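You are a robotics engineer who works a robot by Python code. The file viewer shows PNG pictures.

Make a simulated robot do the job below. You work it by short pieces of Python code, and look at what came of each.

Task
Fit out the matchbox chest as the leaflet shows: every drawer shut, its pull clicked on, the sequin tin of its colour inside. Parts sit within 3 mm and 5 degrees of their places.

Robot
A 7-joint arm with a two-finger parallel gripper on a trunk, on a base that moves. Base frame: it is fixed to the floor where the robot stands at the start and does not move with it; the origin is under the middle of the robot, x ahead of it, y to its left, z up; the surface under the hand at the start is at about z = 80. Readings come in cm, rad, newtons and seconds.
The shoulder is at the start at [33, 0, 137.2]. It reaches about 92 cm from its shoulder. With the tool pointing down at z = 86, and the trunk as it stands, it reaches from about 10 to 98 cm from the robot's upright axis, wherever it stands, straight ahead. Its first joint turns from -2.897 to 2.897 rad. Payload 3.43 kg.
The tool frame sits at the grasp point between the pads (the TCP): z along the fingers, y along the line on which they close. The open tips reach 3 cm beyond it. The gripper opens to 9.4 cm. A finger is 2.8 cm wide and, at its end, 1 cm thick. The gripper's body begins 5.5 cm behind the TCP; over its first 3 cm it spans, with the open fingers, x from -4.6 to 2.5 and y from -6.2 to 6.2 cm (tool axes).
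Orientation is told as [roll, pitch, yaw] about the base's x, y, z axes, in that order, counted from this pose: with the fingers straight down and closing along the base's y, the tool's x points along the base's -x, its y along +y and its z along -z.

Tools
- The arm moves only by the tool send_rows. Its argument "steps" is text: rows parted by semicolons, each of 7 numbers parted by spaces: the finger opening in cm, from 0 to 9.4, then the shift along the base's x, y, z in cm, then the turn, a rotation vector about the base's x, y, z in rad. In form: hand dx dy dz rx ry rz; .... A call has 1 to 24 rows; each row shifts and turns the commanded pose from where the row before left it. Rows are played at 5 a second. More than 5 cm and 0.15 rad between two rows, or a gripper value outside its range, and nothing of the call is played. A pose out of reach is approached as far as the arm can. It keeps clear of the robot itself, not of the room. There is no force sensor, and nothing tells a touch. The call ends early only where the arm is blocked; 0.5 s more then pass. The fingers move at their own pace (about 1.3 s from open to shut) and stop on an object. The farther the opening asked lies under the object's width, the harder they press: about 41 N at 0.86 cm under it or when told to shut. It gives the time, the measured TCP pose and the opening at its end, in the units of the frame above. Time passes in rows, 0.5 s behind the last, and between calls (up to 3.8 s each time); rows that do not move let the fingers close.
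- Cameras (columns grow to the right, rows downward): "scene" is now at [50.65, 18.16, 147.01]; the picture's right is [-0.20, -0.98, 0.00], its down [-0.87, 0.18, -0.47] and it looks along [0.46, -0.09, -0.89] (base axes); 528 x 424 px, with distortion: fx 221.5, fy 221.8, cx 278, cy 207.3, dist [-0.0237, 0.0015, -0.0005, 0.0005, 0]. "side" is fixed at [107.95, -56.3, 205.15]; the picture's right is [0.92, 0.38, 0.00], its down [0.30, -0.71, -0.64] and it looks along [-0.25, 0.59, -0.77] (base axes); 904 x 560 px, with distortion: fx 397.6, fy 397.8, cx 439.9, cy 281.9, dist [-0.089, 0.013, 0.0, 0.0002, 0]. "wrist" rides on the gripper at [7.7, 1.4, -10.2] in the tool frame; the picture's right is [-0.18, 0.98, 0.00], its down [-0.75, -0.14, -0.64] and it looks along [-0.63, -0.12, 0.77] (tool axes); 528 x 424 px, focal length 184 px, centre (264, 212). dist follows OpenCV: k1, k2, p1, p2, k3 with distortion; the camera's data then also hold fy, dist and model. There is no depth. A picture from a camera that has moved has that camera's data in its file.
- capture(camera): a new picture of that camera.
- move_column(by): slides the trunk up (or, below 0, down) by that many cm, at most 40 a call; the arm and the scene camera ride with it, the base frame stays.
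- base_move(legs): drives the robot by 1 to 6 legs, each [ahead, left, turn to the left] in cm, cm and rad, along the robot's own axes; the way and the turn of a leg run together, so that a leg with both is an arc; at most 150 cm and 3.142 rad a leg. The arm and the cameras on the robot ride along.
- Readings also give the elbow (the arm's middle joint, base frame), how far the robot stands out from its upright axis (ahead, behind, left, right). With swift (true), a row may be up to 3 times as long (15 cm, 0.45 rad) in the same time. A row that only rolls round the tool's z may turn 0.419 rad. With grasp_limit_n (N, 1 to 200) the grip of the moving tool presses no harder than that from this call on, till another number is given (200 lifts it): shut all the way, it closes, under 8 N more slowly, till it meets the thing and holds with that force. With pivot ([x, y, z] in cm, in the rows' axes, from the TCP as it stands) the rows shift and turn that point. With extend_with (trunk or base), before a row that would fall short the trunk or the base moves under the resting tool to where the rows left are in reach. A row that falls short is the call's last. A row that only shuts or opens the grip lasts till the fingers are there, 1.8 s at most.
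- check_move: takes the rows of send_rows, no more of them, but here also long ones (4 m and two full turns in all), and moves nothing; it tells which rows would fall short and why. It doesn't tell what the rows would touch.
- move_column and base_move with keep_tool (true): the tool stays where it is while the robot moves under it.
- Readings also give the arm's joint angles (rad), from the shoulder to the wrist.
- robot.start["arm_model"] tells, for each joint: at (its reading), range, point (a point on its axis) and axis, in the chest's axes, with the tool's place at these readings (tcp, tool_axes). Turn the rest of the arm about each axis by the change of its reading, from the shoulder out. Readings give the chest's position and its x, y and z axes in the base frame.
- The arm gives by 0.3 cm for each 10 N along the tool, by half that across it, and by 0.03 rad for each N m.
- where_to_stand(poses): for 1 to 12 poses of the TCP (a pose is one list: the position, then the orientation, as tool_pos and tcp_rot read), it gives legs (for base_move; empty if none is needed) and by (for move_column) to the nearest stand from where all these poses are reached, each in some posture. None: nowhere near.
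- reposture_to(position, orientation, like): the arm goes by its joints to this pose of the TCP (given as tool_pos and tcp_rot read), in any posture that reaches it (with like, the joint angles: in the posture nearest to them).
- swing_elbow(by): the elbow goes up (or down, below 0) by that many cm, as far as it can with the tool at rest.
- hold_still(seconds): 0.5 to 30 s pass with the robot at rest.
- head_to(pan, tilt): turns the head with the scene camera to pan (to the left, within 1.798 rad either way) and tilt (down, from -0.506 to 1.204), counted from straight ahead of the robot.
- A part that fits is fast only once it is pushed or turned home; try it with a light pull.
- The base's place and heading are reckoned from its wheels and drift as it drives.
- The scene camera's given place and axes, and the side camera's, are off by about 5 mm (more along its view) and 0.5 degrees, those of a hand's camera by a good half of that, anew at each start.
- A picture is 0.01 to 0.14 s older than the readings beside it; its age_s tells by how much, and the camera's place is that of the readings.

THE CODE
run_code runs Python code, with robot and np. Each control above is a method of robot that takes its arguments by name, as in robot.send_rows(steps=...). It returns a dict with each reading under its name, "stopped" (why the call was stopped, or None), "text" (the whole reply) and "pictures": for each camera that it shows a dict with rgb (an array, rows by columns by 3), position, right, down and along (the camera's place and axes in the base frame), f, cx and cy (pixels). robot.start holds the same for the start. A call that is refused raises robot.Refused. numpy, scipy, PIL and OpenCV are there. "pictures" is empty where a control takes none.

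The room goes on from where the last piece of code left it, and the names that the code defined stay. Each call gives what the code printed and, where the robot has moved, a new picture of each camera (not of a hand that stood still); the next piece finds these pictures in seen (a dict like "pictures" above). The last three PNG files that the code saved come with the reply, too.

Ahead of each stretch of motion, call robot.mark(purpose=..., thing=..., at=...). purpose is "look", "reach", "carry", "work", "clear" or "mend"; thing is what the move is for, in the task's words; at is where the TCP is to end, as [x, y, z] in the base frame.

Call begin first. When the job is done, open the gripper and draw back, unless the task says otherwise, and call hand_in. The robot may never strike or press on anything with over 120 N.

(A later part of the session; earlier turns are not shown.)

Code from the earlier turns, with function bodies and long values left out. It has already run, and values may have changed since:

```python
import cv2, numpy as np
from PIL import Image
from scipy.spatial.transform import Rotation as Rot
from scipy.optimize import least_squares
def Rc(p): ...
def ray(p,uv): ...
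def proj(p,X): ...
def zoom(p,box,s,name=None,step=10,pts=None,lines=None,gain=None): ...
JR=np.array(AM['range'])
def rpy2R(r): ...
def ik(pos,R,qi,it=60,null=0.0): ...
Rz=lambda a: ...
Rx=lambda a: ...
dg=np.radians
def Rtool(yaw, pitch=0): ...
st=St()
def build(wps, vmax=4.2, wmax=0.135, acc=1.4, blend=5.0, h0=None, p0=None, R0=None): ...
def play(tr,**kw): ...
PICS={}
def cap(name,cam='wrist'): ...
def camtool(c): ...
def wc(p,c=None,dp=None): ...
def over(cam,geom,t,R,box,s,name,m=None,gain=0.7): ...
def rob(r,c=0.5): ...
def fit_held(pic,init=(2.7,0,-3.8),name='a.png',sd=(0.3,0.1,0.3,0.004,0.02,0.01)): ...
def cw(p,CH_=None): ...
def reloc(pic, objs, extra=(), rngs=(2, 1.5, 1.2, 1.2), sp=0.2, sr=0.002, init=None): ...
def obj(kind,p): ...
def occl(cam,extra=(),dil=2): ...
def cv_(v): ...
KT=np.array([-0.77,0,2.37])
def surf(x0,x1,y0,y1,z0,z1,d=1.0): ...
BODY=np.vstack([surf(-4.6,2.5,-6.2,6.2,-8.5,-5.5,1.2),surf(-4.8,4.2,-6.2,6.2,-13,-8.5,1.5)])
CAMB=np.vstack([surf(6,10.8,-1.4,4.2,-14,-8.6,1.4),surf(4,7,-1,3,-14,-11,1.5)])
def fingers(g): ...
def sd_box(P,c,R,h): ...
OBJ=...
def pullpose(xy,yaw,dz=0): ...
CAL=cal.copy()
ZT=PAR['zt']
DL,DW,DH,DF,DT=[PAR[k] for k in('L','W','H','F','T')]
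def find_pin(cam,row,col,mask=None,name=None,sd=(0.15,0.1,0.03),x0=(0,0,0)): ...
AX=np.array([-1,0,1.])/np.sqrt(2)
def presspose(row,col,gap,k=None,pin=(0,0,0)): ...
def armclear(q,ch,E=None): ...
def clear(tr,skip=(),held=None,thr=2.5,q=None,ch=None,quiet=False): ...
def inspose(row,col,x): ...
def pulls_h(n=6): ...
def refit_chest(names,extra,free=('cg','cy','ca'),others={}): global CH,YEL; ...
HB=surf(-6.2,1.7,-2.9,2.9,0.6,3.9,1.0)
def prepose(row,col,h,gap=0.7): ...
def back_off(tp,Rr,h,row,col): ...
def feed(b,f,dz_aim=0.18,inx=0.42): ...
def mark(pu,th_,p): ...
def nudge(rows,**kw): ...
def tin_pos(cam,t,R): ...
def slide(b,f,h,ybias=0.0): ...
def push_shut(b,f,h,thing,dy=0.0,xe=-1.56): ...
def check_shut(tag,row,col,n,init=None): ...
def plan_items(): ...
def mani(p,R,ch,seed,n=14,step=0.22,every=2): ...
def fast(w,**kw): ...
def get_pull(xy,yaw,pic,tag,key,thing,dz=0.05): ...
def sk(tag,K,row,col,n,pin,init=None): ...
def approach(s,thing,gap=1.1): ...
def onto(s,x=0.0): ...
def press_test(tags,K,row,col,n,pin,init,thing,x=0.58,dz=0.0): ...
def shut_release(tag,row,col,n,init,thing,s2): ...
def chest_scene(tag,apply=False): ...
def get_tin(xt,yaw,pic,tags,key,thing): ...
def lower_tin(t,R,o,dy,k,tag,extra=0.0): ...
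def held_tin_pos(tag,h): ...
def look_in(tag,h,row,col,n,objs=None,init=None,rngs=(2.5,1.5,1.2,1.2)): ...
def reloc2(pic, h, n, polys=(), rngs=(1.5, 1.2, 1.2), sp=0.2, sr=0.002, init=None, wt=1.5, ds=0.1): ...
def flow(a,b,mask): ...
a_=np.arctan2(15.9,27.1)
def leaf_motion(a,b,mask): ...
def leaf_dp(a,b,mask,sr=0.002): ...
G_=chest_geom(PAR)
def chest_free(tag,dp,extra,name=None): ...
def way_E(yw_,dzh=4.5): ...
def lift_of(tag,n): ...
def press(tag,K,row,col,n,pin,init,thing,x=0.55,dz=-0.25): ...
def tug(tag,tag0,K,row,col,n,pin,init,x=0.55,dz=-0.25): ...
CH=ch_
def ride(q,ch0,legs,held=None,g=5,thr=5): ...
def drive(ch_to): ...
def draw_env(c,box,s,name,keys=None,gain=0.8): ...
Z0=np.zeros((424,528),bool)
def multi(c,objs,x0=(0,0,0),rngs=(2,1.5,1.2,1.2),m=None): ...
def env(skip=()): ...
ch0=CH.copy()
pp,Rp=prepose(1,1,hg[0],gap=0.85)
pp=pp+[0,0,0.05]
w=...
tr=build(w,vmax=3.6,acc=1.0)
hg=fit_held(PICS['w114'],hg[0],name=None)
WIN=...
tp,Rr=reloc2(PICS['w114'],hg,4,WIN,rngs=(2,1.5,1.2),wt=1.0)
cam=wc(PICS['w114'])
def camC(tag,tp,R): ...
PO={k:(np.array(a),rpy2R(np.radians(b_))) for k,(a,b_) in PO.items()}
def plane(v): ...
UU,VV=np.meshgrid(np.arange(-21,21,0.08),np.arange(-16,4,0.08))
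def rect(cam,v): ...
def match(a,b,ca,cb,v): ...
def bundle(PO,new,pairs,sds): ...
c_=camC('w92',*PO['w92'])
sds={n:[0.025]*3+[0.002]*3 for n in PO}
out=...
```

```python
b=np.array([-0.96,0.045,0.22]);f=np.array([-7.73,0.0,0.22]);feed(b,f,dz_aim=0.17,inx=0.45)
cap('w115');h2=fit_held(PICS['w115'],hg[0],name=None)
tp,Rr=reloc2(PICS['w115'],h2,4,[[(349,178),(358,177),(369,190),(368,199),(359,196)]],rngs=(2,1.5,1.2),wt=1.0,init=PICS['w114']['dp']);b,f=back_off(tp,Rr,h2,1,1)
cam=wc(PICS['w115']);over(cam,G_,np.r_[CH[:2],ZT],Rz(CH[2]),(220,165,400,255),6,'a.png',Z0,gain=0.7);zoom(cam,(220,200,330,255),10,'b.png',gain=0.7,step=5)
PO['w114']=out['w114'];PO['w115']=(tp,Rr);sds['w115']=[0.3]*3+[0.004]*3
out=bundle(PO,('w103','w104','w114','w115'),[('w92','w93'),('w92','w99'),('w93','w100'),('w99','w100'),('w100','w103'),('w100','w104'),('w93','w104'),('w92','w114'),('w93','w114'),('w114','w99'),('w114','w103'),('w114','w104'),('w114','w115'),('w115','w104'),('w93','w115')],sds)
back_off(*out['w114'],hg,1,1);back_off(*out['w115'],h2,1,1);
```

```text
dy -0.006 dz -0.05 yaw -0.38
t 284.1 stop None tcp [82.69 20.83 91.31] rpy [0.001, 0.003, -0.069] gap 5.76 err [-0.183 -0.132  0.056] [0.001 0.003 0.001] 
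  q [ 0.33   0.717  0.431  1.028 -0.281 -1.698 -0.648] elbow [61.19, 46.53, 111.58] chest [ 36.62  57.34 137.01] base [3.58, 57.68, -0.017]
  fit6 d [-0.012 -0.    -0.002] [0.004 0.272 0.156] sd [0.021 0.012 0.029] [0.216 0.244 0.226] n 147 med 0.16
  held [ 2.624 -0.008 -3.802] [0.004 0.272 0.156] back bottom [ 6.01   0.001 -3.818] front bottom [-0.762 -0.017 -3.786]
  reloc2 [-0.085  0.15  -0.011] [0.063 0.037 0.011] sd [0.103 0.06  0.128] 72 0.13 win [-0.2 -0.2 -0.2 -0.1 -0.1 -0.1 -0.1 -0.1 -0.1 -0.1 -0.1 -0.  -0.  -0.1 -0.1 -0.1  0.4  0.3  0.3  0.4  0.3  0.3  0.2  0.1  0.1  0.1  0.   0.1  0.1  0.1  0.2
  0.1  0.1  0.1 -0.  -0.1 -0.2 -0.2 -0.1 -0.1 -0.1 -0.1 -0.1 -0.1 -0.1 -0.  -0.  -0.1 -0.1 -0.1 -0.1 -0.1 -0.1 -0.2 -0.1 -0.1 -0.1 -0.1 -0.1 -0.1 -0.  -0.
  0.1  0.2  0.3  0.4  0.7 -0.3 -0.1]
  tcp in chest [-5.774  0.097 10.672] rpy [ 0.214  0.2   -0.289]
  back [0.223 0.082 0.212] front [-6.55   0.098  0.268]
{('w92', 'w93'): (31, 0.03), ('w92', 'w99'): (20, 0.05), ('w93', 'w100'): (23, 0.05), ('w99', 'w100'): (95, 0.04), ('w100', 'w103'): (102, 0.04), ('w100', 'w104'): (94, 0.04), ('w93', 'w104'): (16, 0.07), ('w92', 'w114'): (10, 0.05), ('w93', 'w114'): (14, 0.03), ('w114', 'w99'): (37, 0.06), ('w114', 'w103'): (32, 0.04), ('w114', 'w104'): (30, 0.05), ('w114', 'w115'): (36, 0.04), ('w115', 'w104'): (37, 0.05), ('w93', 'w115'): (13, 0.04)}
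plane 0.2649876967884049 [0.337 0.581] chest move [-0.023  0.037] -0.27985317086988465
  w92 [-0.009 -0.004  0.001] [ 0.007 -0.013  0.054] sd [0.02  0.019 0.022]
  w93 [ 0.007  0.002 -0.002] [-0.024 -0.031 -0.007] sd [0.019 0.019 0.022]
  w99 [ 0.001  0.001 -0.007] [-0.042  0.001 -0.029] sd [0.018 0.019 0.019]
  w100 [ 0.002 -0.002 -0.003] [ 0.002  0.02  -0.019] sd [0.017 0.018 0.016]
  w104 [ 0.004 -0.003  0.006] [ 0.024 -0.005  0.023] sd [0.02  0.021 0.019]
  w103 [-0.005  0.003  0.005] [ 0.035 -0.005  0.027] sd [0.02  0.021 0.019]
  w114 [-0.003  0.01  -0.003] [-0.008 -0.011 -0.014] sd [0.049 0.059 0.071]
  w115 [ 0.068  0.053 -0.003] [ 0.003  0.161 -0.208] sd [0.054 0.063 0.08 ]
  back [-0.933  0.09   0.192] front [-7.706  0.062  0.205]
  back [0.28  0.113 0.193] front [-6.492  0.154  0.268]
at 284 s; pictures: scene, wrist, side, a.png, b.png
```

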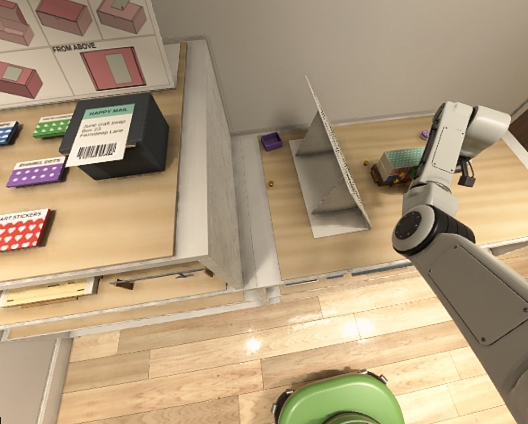

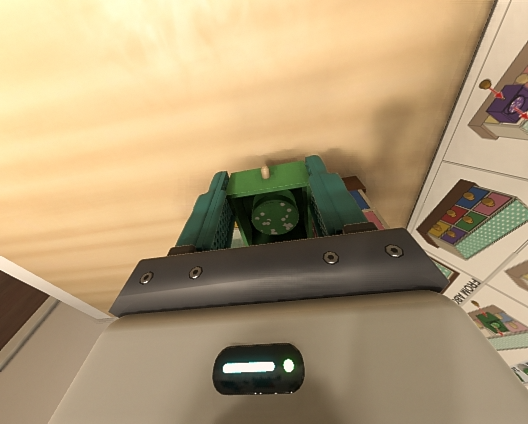

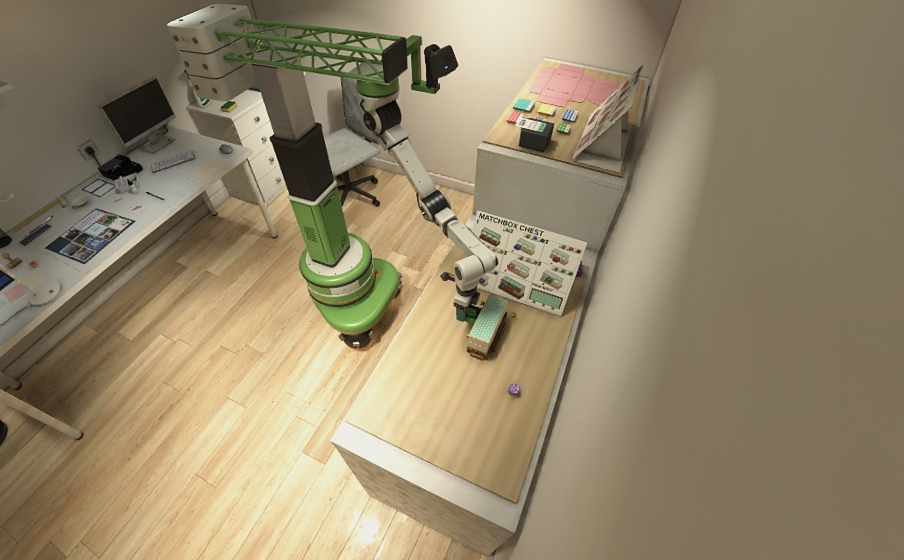

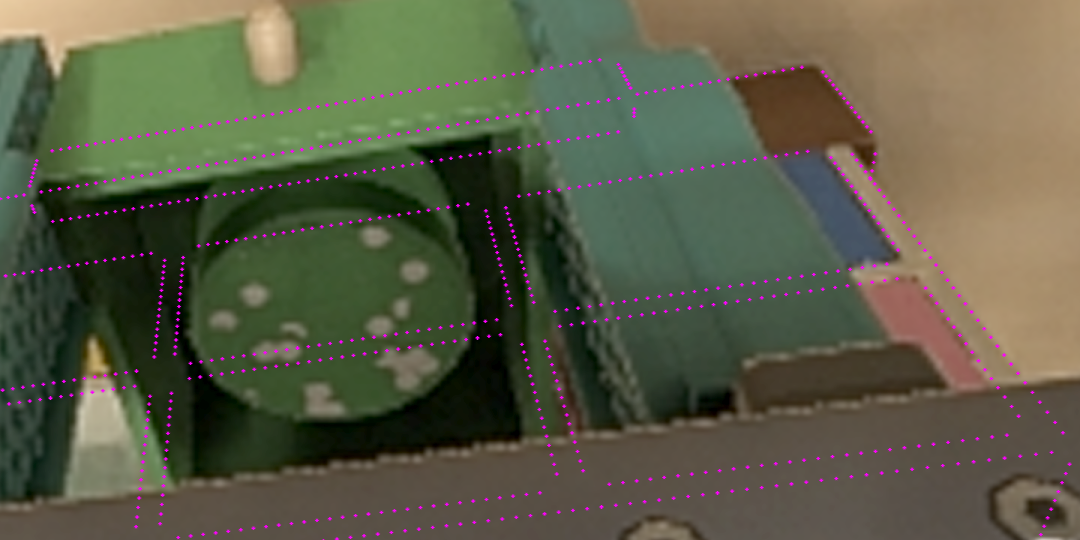

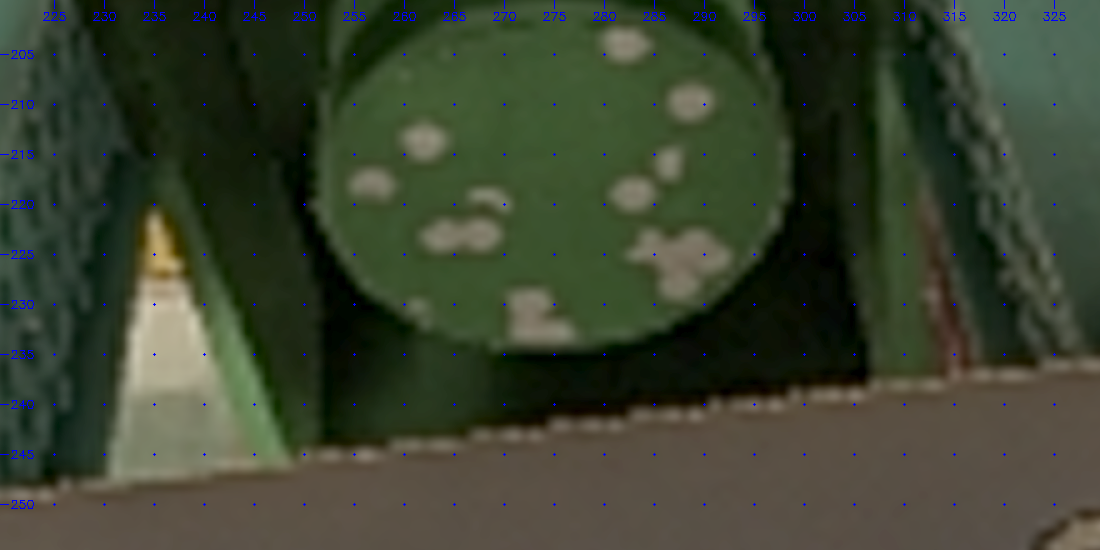

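```python
p0=st.p.copy();Rn_=Rz(dg(0.15))@st.R
play([(0,p0+cv_([x,-0.08,-0.03]),Rn_) for x in(0.15,0.4,0.6)])
cap('w116');h2=fit_held(PICS['w116'],hg[0],name=None)
tp,Rr=reloc2(PICS['w116'],h2,4,[[(312,219),(313,219),(316,236),(314,236)]],rngs=(2,1.5,1.2),wt=1.0,init=PICS['w115']['dp']);b,f=back_off(tp,Rr,h2,1,1)
cam=wc(PICS['w116']);over(cam,G_,np.r_[CH[:2],ZT],Rz(CH[2]),(170,160,410,260),4.5,'a.png',Z0,gain=0.7)
```

```text
t 285.0 stop None tcp [83.18 20.76 91.27] rpy [0.003, 0.003, -0.069] gap 5.76 err [-0.287 -0.084  0.046] [ 0.003  0.003 -0.002] 
  q [ 0.337  0.735  0.422  0.993 -0.279 -1.682 -0.641] elbow [61.62, 46.62, 111.91] chest [ 36.62  57.35 137.01] base [3.59, 57.68, -0.017]
  fit6 d [-0.011 -0.006 -0.01 ] [-0.014  0.346  0.088] sd [0.021 0.012 0.03 ] [0.217 0.247 0.23 ] n 147 med 0.18
  held [ 2.625 -0.014 -3.81 ] [-0.014  0.346  0.088] back bottom [ 6.012 -0.009 -3.831] front bottom [-0.761 -0.019 -3.79 ]
  reloc2 [-0.185  0.031  0.101] [ 0.052 -0.016  0.018] sd [0.046 0.023 0.066] 101 0.14 win [0.1 0.  0.1 0.1 0.1 0.1 0.  0.2 0.1 0.1 0.2]
  tcp in chest [-5.298 -0.096 10.712] rpy [ 0.22   0.168 -0.294]
  back [ 0.702 -0.121  0.243] front [-6.07  -0.097  0.304]
at 285 s; pictures: scene, wrist, side, a.png
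```

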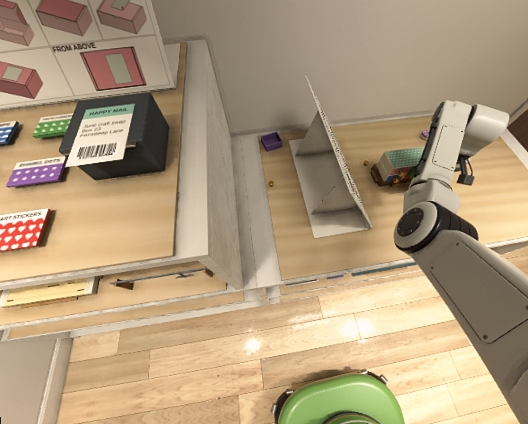

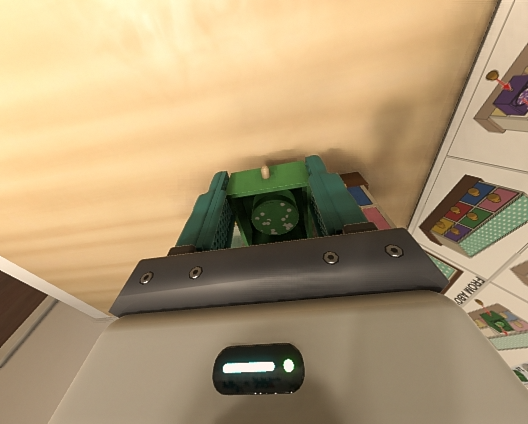

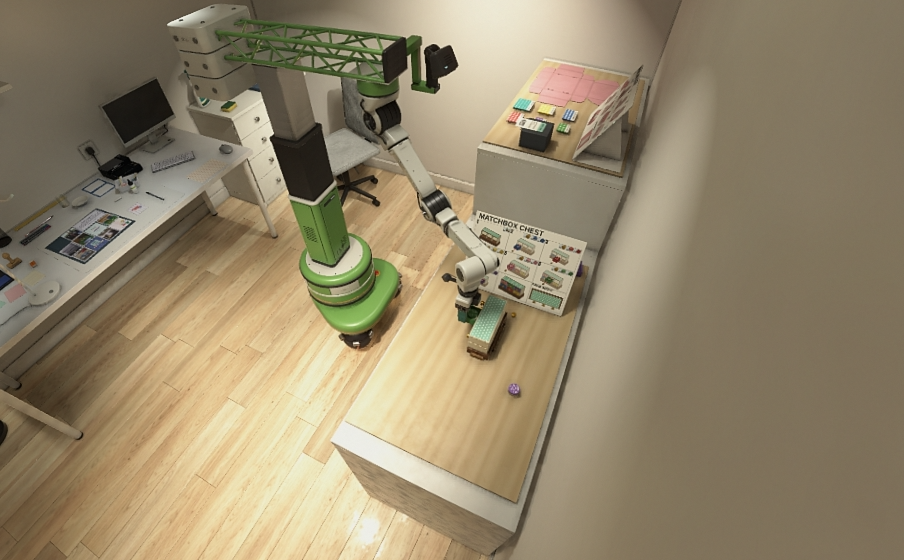

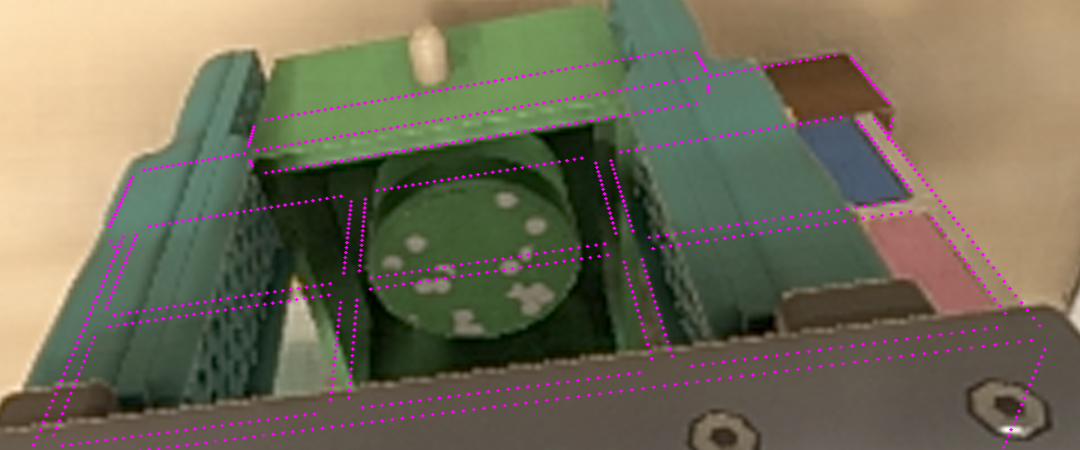

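```python
b[1]=f[1]=-0.05
slide(b,f,h2)
cap('w117');h3=fit_held(PICS['w117'],hg[0],name='b.png');b,f=look_in('w117',h2,1,1,4,init=PICS['w116']['dp']*0.5,rngs=(2,1.5,1.2,1.2))
```

```text
slide [ 3.54  0.05 -0.12]
t 286.5 stop None tcp [86.85 20.51 91.24] rpy [0.001, 0.002, -0.069] gap 5.76 err [-0.152 -0.161  0.139] [ 0.001  0.002 -0.002] 
  q [ 0.372  0.843  0.374  0.77  -0.276 -1.58  -0.578] elbow [63.74, 44.72, 115.09] chest [ 36.6   57.35 137.02] base [3.58, 57.68, -0.017]
  fit6 d [-0.017 -0.025  0.025] [-0.048 -0.216 -0.057] sd [0.024 0.015 0.039] [0.219 0.263 0.254] n 134 med 0.28
  held [ 2.619 -0.033 -3.775] [-0.048 -0.216 -0.057] back bottom [ 6.006 -0.037 -3.762] front bottom [-0.767 -0.03  -3.788]
  reloc [-0.031  0.145 -0.033] [ 0.065  0.104 -0.071] sd [0.008 0.018 0.01 ] [(377, 0.17)]
  tcp in chest [-1.592  0.013 10.48 ] rpy [ 0.12   0.213 -0.353]
  back [ 4.405 -0.024  0.006] front [-2.368  0.007  0.072]
at 286 s; pictures: scene, wrist, side, b.png, a.png
```

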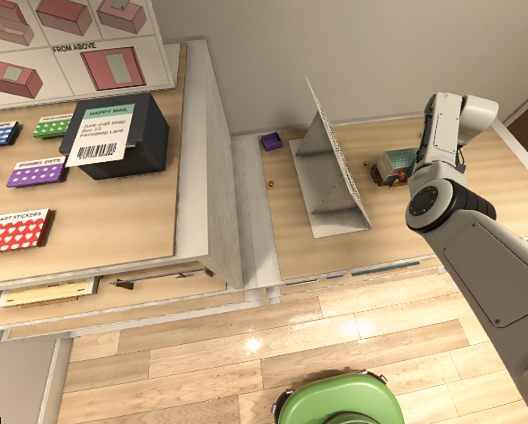

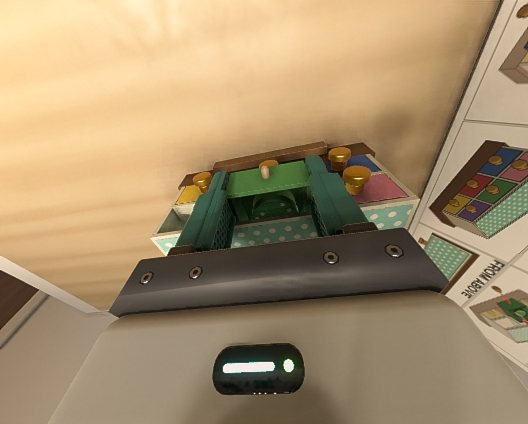

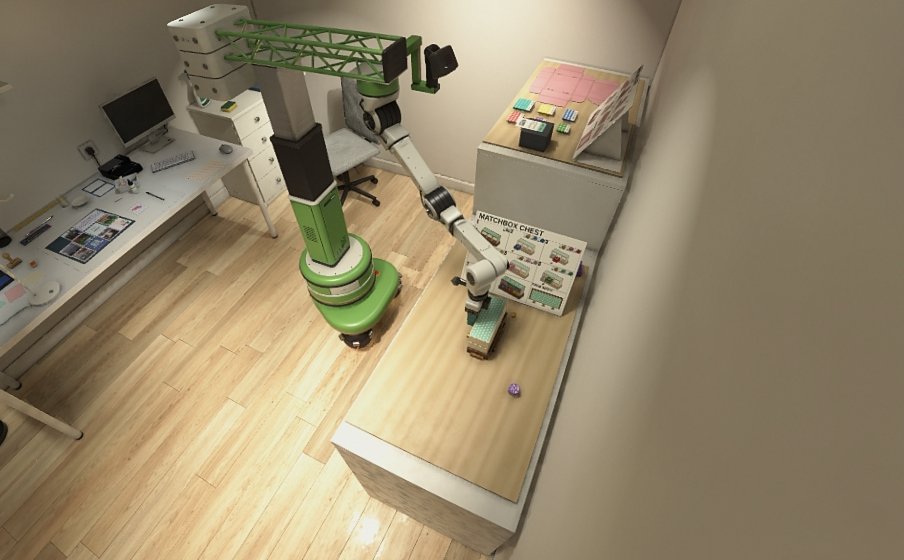

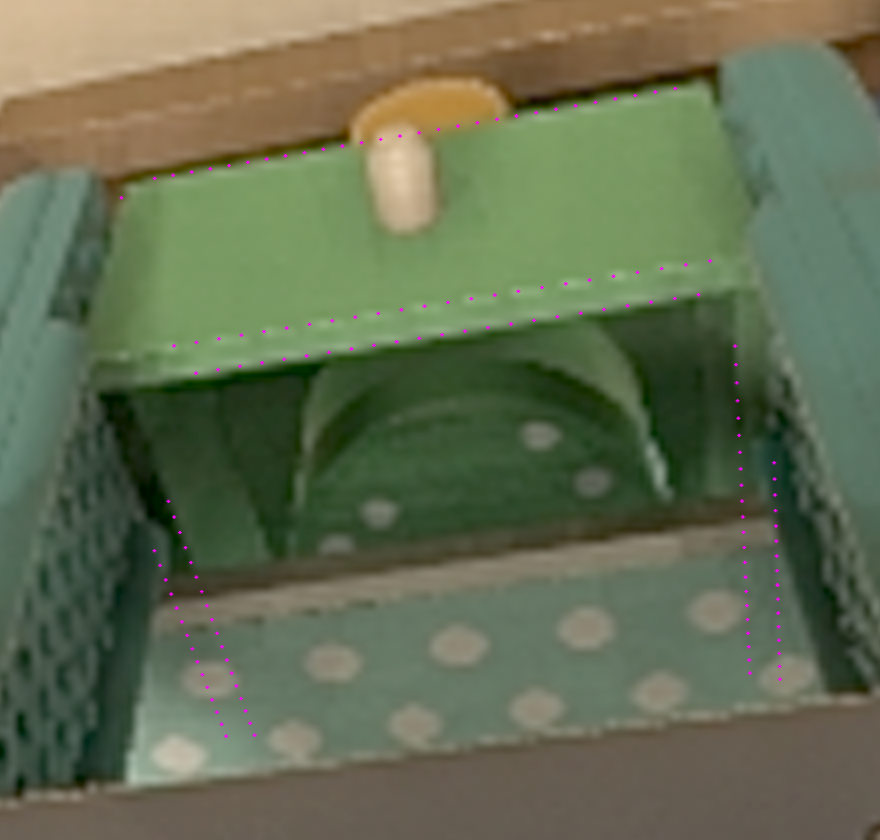

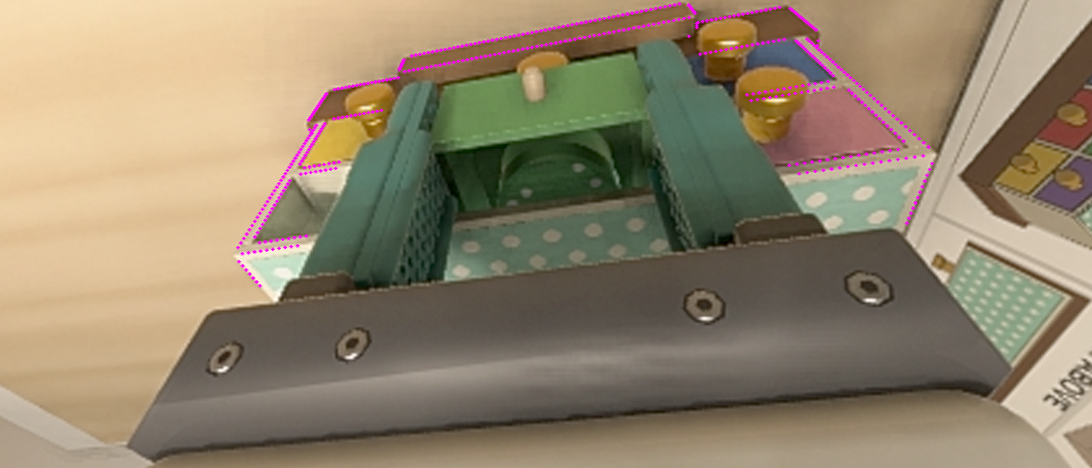

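```python
def push_shut(b,f,h,thing,dy=0.0,xe=-1.56,x1=0.0):
    x0=f[0]-(h[0][0]-DL/2);bk=-(DL/2-h[0][0]+1.55+0.3)+x1;e=xe-x0;dz=-max(0,(b[2]+f[2])/2-0.04)
    mark('work',thing,st.p+cv_([e,dy,dz]))
    rows=([(0,x1,dy,dz)] if abs(x1)+abs(dy)+abs(dz)>0.03 else [])+[(6.5,x1,dy,dz)]+[(6.5,x1+(bk-x1)*s,dy,dz) for s in(0.18,0.55,0.87,1)]+[(2.6,bk,dy,dz)]+[(2.6,bk+(e-bk)*s,dy,dz) for s in(0.1,0.3,0.52,0.72,0.88,0.96,1)]
    nudge(rows)
push_shut(b,f,h2,'green drawer',xe=-1.6,x1=-0.12)
cap('w118');tp,Rr=reloc(PICS['w118'],[obj('c',CH)],lambda c:pulls_h(4),init=PICS['w117']['dp'],rngs=(1.5,1.2,1.2))
cam=wc(PICS['w118']);over(cam,G_,np.r_[CH[:2],ZT],Rz(CH[2]),(130,130,440,280),3.5,'a.png',occl(cam));pinG=find_pin(cam,1,1,occl(cam,dil=1),name='b.png')
```

```text
t 291.8 stop None tcp [86.85 20.52 91.2 ] rpy [0.001, 0.004, -0.067] gap 2.64 err [-0.158 -0.15   0.099] [0.001 0.004 0.   ] 
  q [ 0.374  0.843  0.368  0.77  -0.272 -1.581 -0.576] elbow [63.74, 44.72, 115.09] chest [ 36.62  57.35 137.01] base [3.59, 57.68, -0.017]
  reloc [-0.02   0.145 -0.01 ] [ 0.019  0.071 -0.036] sd [0.008 0.016 0.009] [(566, 0.17)]
  tcp in chest [-1.58   0.028 10.465] rpy [ 0.108  0.282 -0.236]
  pin offset [ 0.1   -0.006  0.002] n 27 med 0.35
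at 292 s; pictures: scene, wrist, side, a.png, b.png
```

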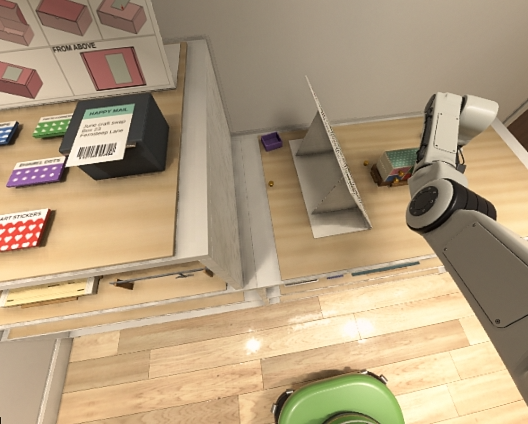

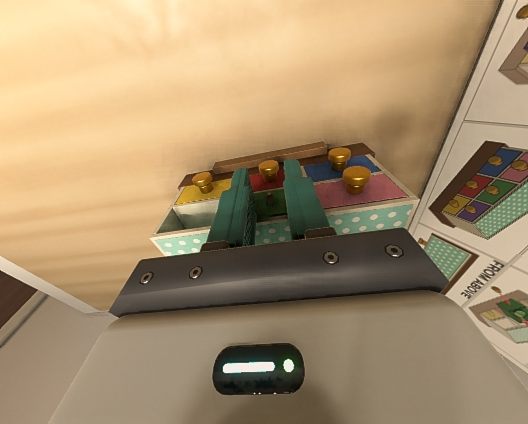

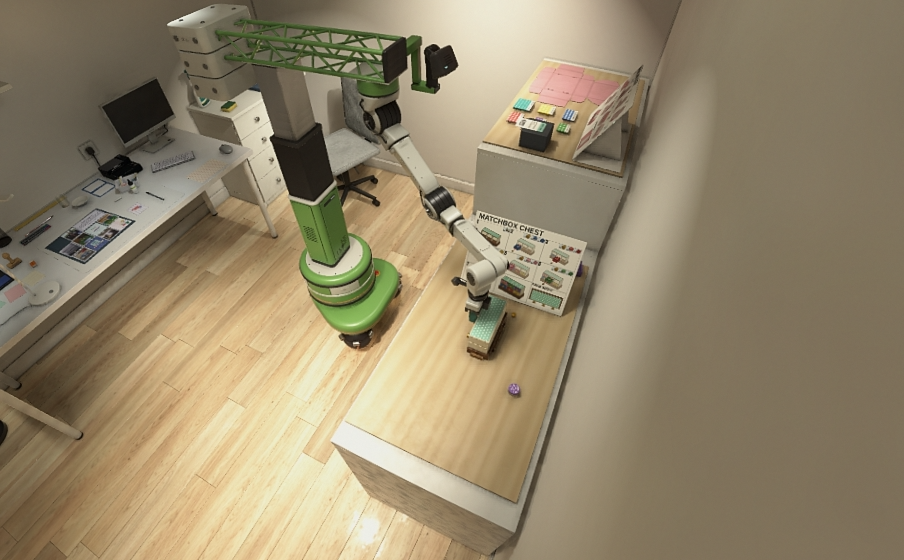

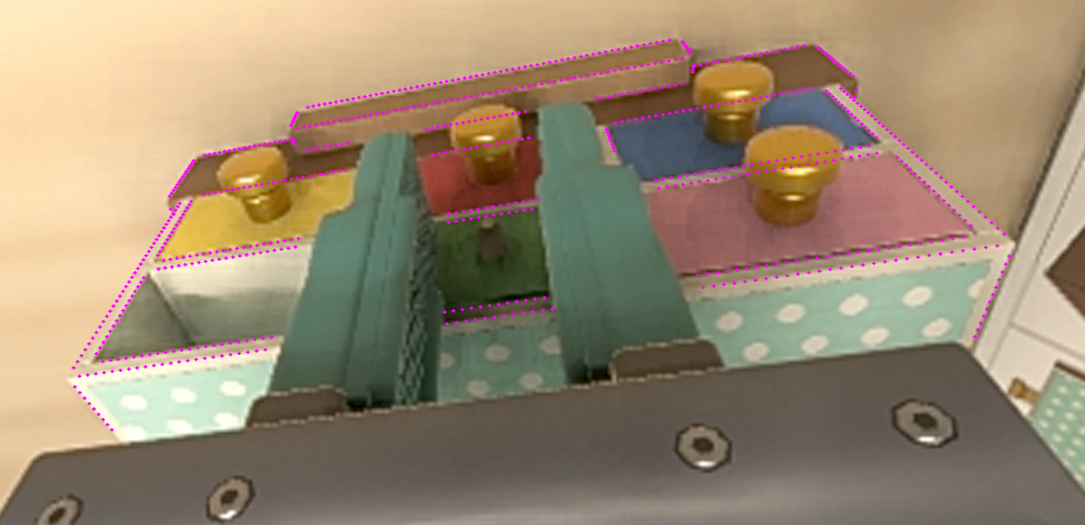

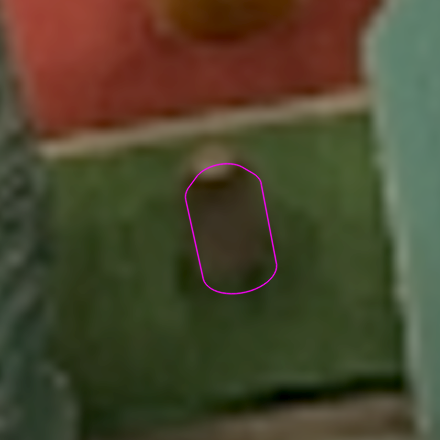

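```python
xC=OBJ['C'][1].copy();pt_=OBJ['ptin'][1].copy();print(xC,pt_)
def keep(q,ch0,ch1,p,R,n=30):
    E=env();best=(99,);mg=9;em=0
    for s in np.linspace(0,1,n):
        ch=ch0+(ch1-ch0)*s;q,e,pts=ik(p-ch,R,q,it=10);em=max(em,e);mg=min(mg,np.min(np.minimum(q-JR[:,0],JR[:,1]-q)));k,d=armclear(q,ch,E)
        if d<best[0]: best=(d,k,round(s,2))
    print('  keep',np.round(q,2),'err',round(em,2),'margin',round(mg,2),best,'elbow',np.round(pts[3]+ch));return q
pk,Rk=np.array([93,23,98.]),Rtool(dg(-8),dg(20))
w=[(st.p+cv_([-1.9,0,0.6]),st.R,2.6,1.2),(st.p+cv_([-1.9,0.5,6.2]),Rtool(CH[2],dg(10)),3.0,2.5),(pk,Rk,3.5)];q1=clear(build(w),thr=3)
for ch in([54.5,2,137],[55,6,137],[56,-1,137]):
    ch=np.array(ch,float);q=keep(q1,st.ch,ch,pk,Rk)
    for th_ in(-55,):
        pC,RC=pullpose(xC,dg(th_),4.5);pg,Rg=pullpose(xC,dg(th_));pp,Rp=presspose(1,1,2.3)
        w2=[(np.array([103,28,97.]),Rtool(dg(-35),dg(-15)),3.5),(pC+[1,-0.5,3],RC,3.5,2),(pC,RC,3.5,0),(pg,Rg,3.0)]
        q2=clear(build(w2,p0=pk,R0=Rk,h0=3.5),q=q,ch=ch,thr=3.5,skip=('C','table'))
        w3=[(pg+[0.8,0,8],Rg,0,3),(np.array([97,26,98.5]),Rtool(dg(-25),dg(0)),0),(np.array([84,21,97]),Rtool(CH[2],dg(38)),0,4),(pp+[-1.2,0,1.8],Rp,0,1.5),(pp,Rp,0,0),(pp+cv_([2.8,0,0]),Rp,0)]
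        q3=clear(build(w3,p0=pg,R0=Rg,h0=0),q=q2,ch=ch,thr=3.5,skip=('C','table'))
```

```text
[99.246 31.309] [107.11    2.149]
  rows 7 ik err 0.0 margin 0.28 q [ 0.25  0.78  0.47  1.13 -0.16 -1.54 -0.52] elbow [ 64.  49. 113.] | near: fing-chest 0.5@0, fing-pull1 2.4@0, fing-pull3 3.0@0
  keep [-1.03  0.17  0.29  1.99 -0.33 -1.9   0.73] err 0.0 margin 0.11 (np.float64(6.8), 'leaflet', np.float64(0.03)) elbow [ 60.  10. 101.]
  rows 16 ik err 0.01 margin 0.0 q [-0.7   0.75  0.82  0.81  0.17 -1.77  1.1 ] elbow [ 77.  17. 112.] | near: fing-plinth -0.8@14, body-chest 0.2@14, fing-chest 0.4@13, body-plinth 2.1@15, arm-chest 6.0@15
  rows 20 ik err 0.11 margin 0.0 q [-1.73 -0.4   0.44  2.   -0.61 -1.49  1.39] elbow [ 58.  -9. 101.] | near: fing-plinth -0.3@0, fing-chest -0.2@19, body-chest 0.3@0, fing-pull1 0.9@19, body-plinth 2.8@0, fing-pull3 3.2@19, arm-chest 6.4@0
  keep [-0.98  0.1   0.3   2.07 -0.3  -1.91  0.68] err 0.0 margin 0.1 (np.float64(6.7), 'leaflet', np.float64(0.07)) elbow [ 60.  11. 100.]
  rows 16 ik err 0.09 margin 0.0 q [-0.73  0.75  1.    0.89  0.02 -1.85  0.99] elbow [ 77.  21. 111.] | near: fing-plinth -0.8@14, body-chest 0.2@14, fing-chest 0.4@13, body-plinth 2.1@15, arm-chest 6.0@15
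  rows 20 ik err 0.01 margin 0.0 q [-1.98 -0.64  0.51  2.09 -0.49 -1.56  1.63] elbow [ 64. -11. 105.] | near: fing-plinth -0.3@0, fing-chest -0.2@19, body-chest 0.3@0, fing-pull1 0.9@19, body-plinth 2.8@0, fing-pull3 3.2@19, arm-chest 6.4@0
  keep [-1.08  0.18  0.26  1.96 -0.35 -1.91  0.8 ] err 0.0 margin 0.1 (np.float64(6.8), 'leaflet', np.float64(0.03)) elbow [ 62.   8. 101.]
  rows 16 ik err 0.02 margin 0.0 q [-0.78  0.73  0.84  0.85  0.18 -1.75  1.15] elbow [ 77.  16. 111.] | near: fing-plinth -0.8@14, body-chest 0.2@14, fing-chest 0.4@13, body-plinth 2.1@15, arm-chest 6.0@15
  rows 20 ik err 0.11 margin 0.0 q [-1.74 -0.32  0.42  1.96 -0.65 -1.53  1.4 ] elbow [ 59.  -9. 101.] | near: fing-plinth -0.3@0, fing-chest -0.2@19, body-chest 0.3@0, fing-pull1 0.9@19, body-plinth 2.8@0, fing-pull3 3.2@19, arm-chest 6.4@0
at 292 s; pictures: none, as the robot has not moved
```

```python
env1=env
def env(skip=()):
    E=env1(skip);Rk=Rz(CH[2])
    if 'plinth' in E:
        E['plinth']=(cw([3.97,0,1.44]),Rk,np.array([3.97,10.2,1.44]))
        E['cleatB']=(cw([8.45,0,0.78]),Rk,np.array([0.45,6.2,0.78]));E['cleatF']=(cw([-0.55,0,0.78]),Rk,np.array([0.45,6.2,0.78]))
        for s_ in(-1,1): E['cleat%d'%s_]=(cw([3.97,s_*10.72,0.78]),Rk,np.array([2.5,0.45,0.78]))
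    return E
print(Rz(CH[2]).T@(np.r_[xC,0]-np.r_[CH[:2],0]),BODY.min(0),BODY.max(0),CAMB.min(0),CAMB.max(0))
E=env(('C','table'))
for th_ in(-30,-35,-40,-45,-50):
    pg,Rg=pullpose(xC,dg(th_));o_=[]
    for pn,P in(('fing',fingers(2.6)),('body',BODY),('cam',CAMB)):
        d={k:sd_box(P@Rg.T+pg,*b_).min() for k,b_ in E.items()};k=min(d,key=d.get);o_.append('%s-%s %.2f'%(pn,k,d[k]))
    wv=pg-20.5*Rg[:,2];print(th_,o_,wv,[round(np.linalg.norm(wv-np.array(ch)),1) for ch in([56,2,137],[58.5,3,137],[58,8,137],[56,2,132])])
# the view of the pull from behind the chest, taken in passing earlier
Image.fromarray(zoom(PICS['w90'],(400,0,528,200),5,step=0)).save('a.png')
```

```text
[10.22  11.369  0.   ] [ -4.8  -6.2 -13. ] [ 4.2  6.2 -5.5] [  4.   -1.4 -14. ] [10.8  4.2 -8.6]
-30 ['fing-plinth -0.18', 'body-chest 3.18', 'cam-chest 6.04'] [112.78   23.496  98.601] [np.float64(71.8), np.float64(69.6), np.float64(68.7), np.float64(69.3)]
-35 ['fing-plinth 0.01', 'body-chest 2.57', 'cam-chest 5.90'] [112.047  22.346  98.601] [np.float64(70.9), np.float64(68.7), np.float64(67.8), np.float64(68.3)]
-40 ['fing-plinth 0.01', 'body-chest 1.96', 'cam-chest 5.70'] [111.217  21.264  98.601] [np.float64(70.0), np.float64(67.7), np.float64(67.0), np.float64(67.3)]
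-45 ['fing-plinth 0.17', 'body-chest 1.36', 'cam-chest 5.49'] [110.296  20.259  98.601] [np.float64(69.0), np.float64(66.7), np.float64(66.0), np.float64(66.3)]
-50 ['fing-plinth 0.16', 'body-chest 0.77', 'cam-chest 5.28'] [109.291  19.338  98.601] [np.float64(67.9), np.float64(65.7), np.float64(65.1), np.float64(65.2)]
at 292 s; pictures: a.png
```

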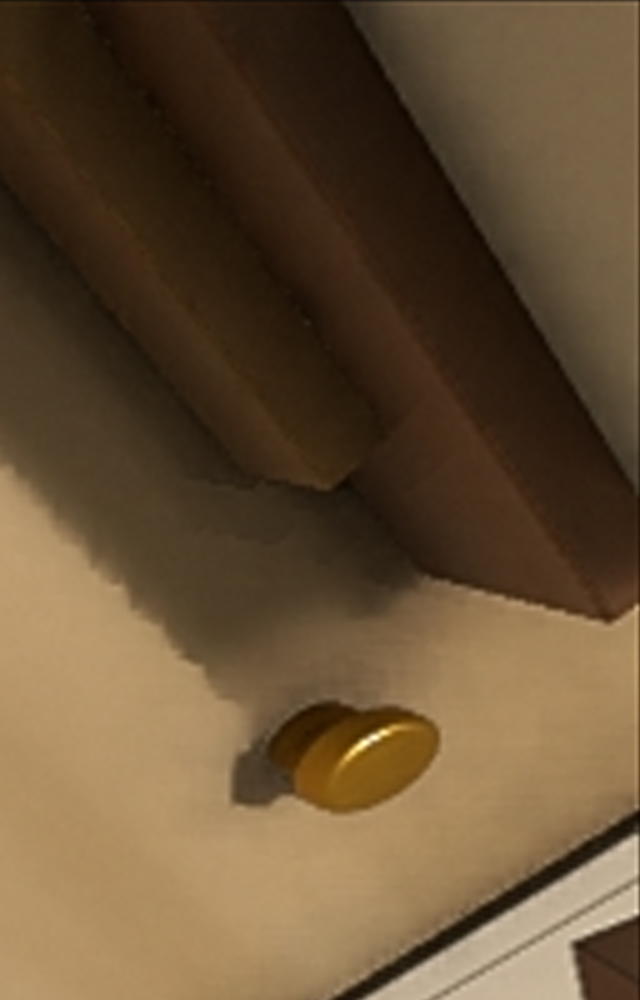

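```python
def fing_d(g): return np.vstack([surf(-1.4,1.4,min(s*g/2,s*(g/2+1.0)),max(s*g/2,s*(g/2+1.0)),0.3,3,0.15) for s in(-1,1)]+[surf(-1.4,1.4,min(s*g/2,s*(g/2+1.45)),max(s*g/2,s*(g/2+1.45)),-5.5,0.3,0.3) for s in(-1,1)])
BODY2=np.vstack([surf(-4.6,2.5,-6.2,6.2,-8.5,-5.5,0.5),surf(-4.8,4.2,-6.2,6.2,-13,-8.5,0.5)])
def poseC(th_,k,dz=0,xy=None):
    xy=xC if xy is None else xy;R=Rtool(dg(th_),dg(-45));return np.array([xy[0],xy[1],ZT+1.245+dz])-R@np.array(k),R
E=env(('C',))
for k in([-0.77,0,2.37],[-0.62,-0.1,2.52]):
  for th_ in(-35,-45,-50,-55,-60,-65):
    pg,Rg=poseC(th_,k);o_=[]
    for pn,P in(('fing',fing_d(2.3)),('body',BODY2)):
        d={kk:sd_box(P@Rg.T+pg,*b_).min() for kk,b_ in E.items()};ks=sorted(d,key=d.get)[:2];o_.append(pn+' '+' '.join('%s %.2f'%(kk,d[kk]) for kk in ks))
    print(k,th_,o_)
cam=wc(PICS['w90']);over(cam,G_,np.r_[88.80,21.61,ZT],Rz(dg(-2.88)),(420,20,528,180),6,'a.png',Z0)
```

```text
[-0.77, 0, 2.37] -35 ['fing plinth 0.04 table 0.35', 'body chest 2.57 table 4.10']
[-0.77, 0, 2.37] -45 ['fing plinth 0.23 table 0.35', 'body chest 1.36 table 4.10']
[-0.77, 0, 2.37] -50 ['fing plinth 0.31 table 0.35', 'body chest 0.77 plinth 3.58']
[-0.77, 0, 2.37] -55 ['fing table 0.35 plinth 0.36', 'body chest 0.21 plinth 2.85']
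[-0.77, 0, 2.37] -60 ['fing table 0.35 plinth 0.40', 'body chest -0.34 plinth 2.09']
[-0.77, 0, 2.37] -65 ['fing table 0.35 plinth 0.41', 'body chest -0.87 plinth 1.46']
[-0.62, -0.1, 2.52] -35 ['fing plinth 0.14 table 0.35', 'body chest 2.80 table 4.10']
[-0.62, -0.1, 2.52] -45 ['fing plinth 0.33 table 0.35', 'body chest 1.59 table 4.10']
[-0.62, -0.1, 2.52] -50 ['fing table 0.35 plinth 0.41', 'body chest 0.99 cleatB 3.75']
[-0.62, -0.1, 2.52] -55 ['fing table 0.35 plinth 0.46', 'body chest 0.42 plinth 3.03']
[-0.62, -0.1, 2.52] -60 ['fing table 0.35 plinth 0.50', 'body chest -0.14 plinth 2.26']
[-0.62, -0.1, 2.52] -65 ['fing table 0.35 plinth 0.51', 'body chest -0.68 plinth 1.57']
at 292 s; pictures: a.png
```

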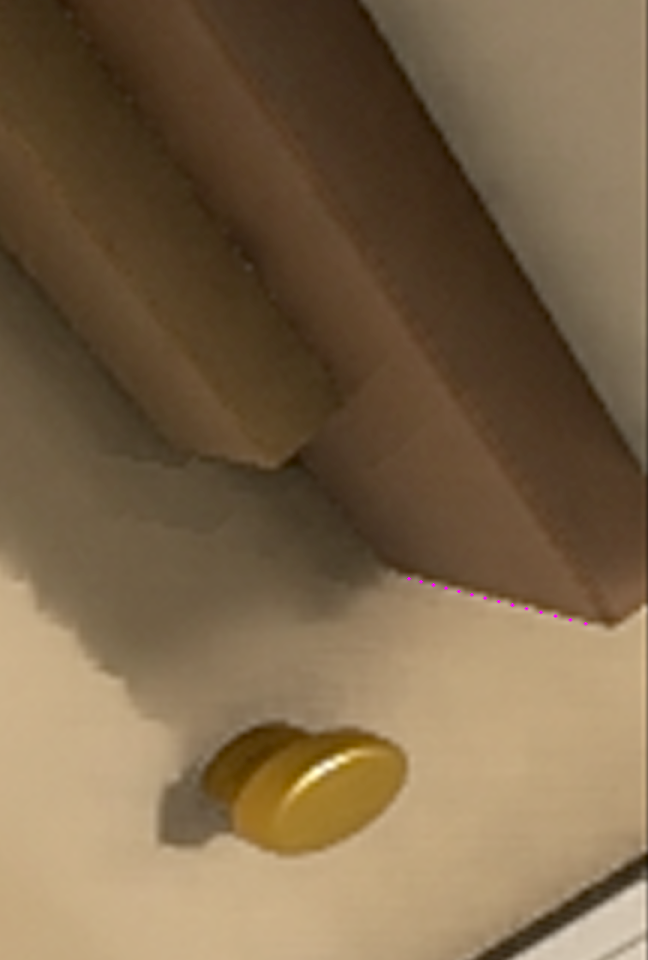

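```python
import inspect
ps_=cap('s119','scene');pd_=cap('d119','side');pw_=cap('w119')
Image.fromarray(ps_['rgb']).resize((1056,848),Image.LANCZOS).save('a.png')
Image.fromarray(pd_['rgb']).crop((250,80,700,400)).resize((1350,960),Image.LANCZOS).save('b.png')
Image.fromarray(pw_['rgb']).resize((1056,848),Image.LANCZOS).save('c.png')
print(KT,AX,JR)
print(st.r['text'])
```

```text
[-0.77  0.    2.37] [-0.707  0.     0.707] [[-2.862  2.862]
 [-1.152  2.164]
 [-2.566  2.566]
 [ 0.035  2.566]
 [-2.862  2.862]
 [-2.007  2.007]
 [-3.002  3.002]]
time: 291.8
tool_pos: [86.85, 20.52, 91.2]
tcp_rot: [0.001, 0.004, -0.067]
finger_gap: 2.64
joint angles: [0.374, 0.843, 0.368, 0.77, -0.272, -1.581, -0.576]
elbow: [63.74, 44.72, 115.09]
joints allow a turn about the tool's z of: [3.665, -2.618]
trunk travel left (down, up): [-56.6, 4.4]
robot x, y, heading: [3.59, 57.68, -0.017]
stands out: [92.2, 45.0, 33.5, 40.9]
chest position: [36.62, 57.35, 137.01]
chest axes: [[0.9999, -0.0167, -0.0002], [0.0167, 0.9999, 0.0], [0.0002, 0.0, 1.0]]
head pan, tilt: [-0.204, 1.087]
at 292 s; pictures: a.png, b.png, c.png
```

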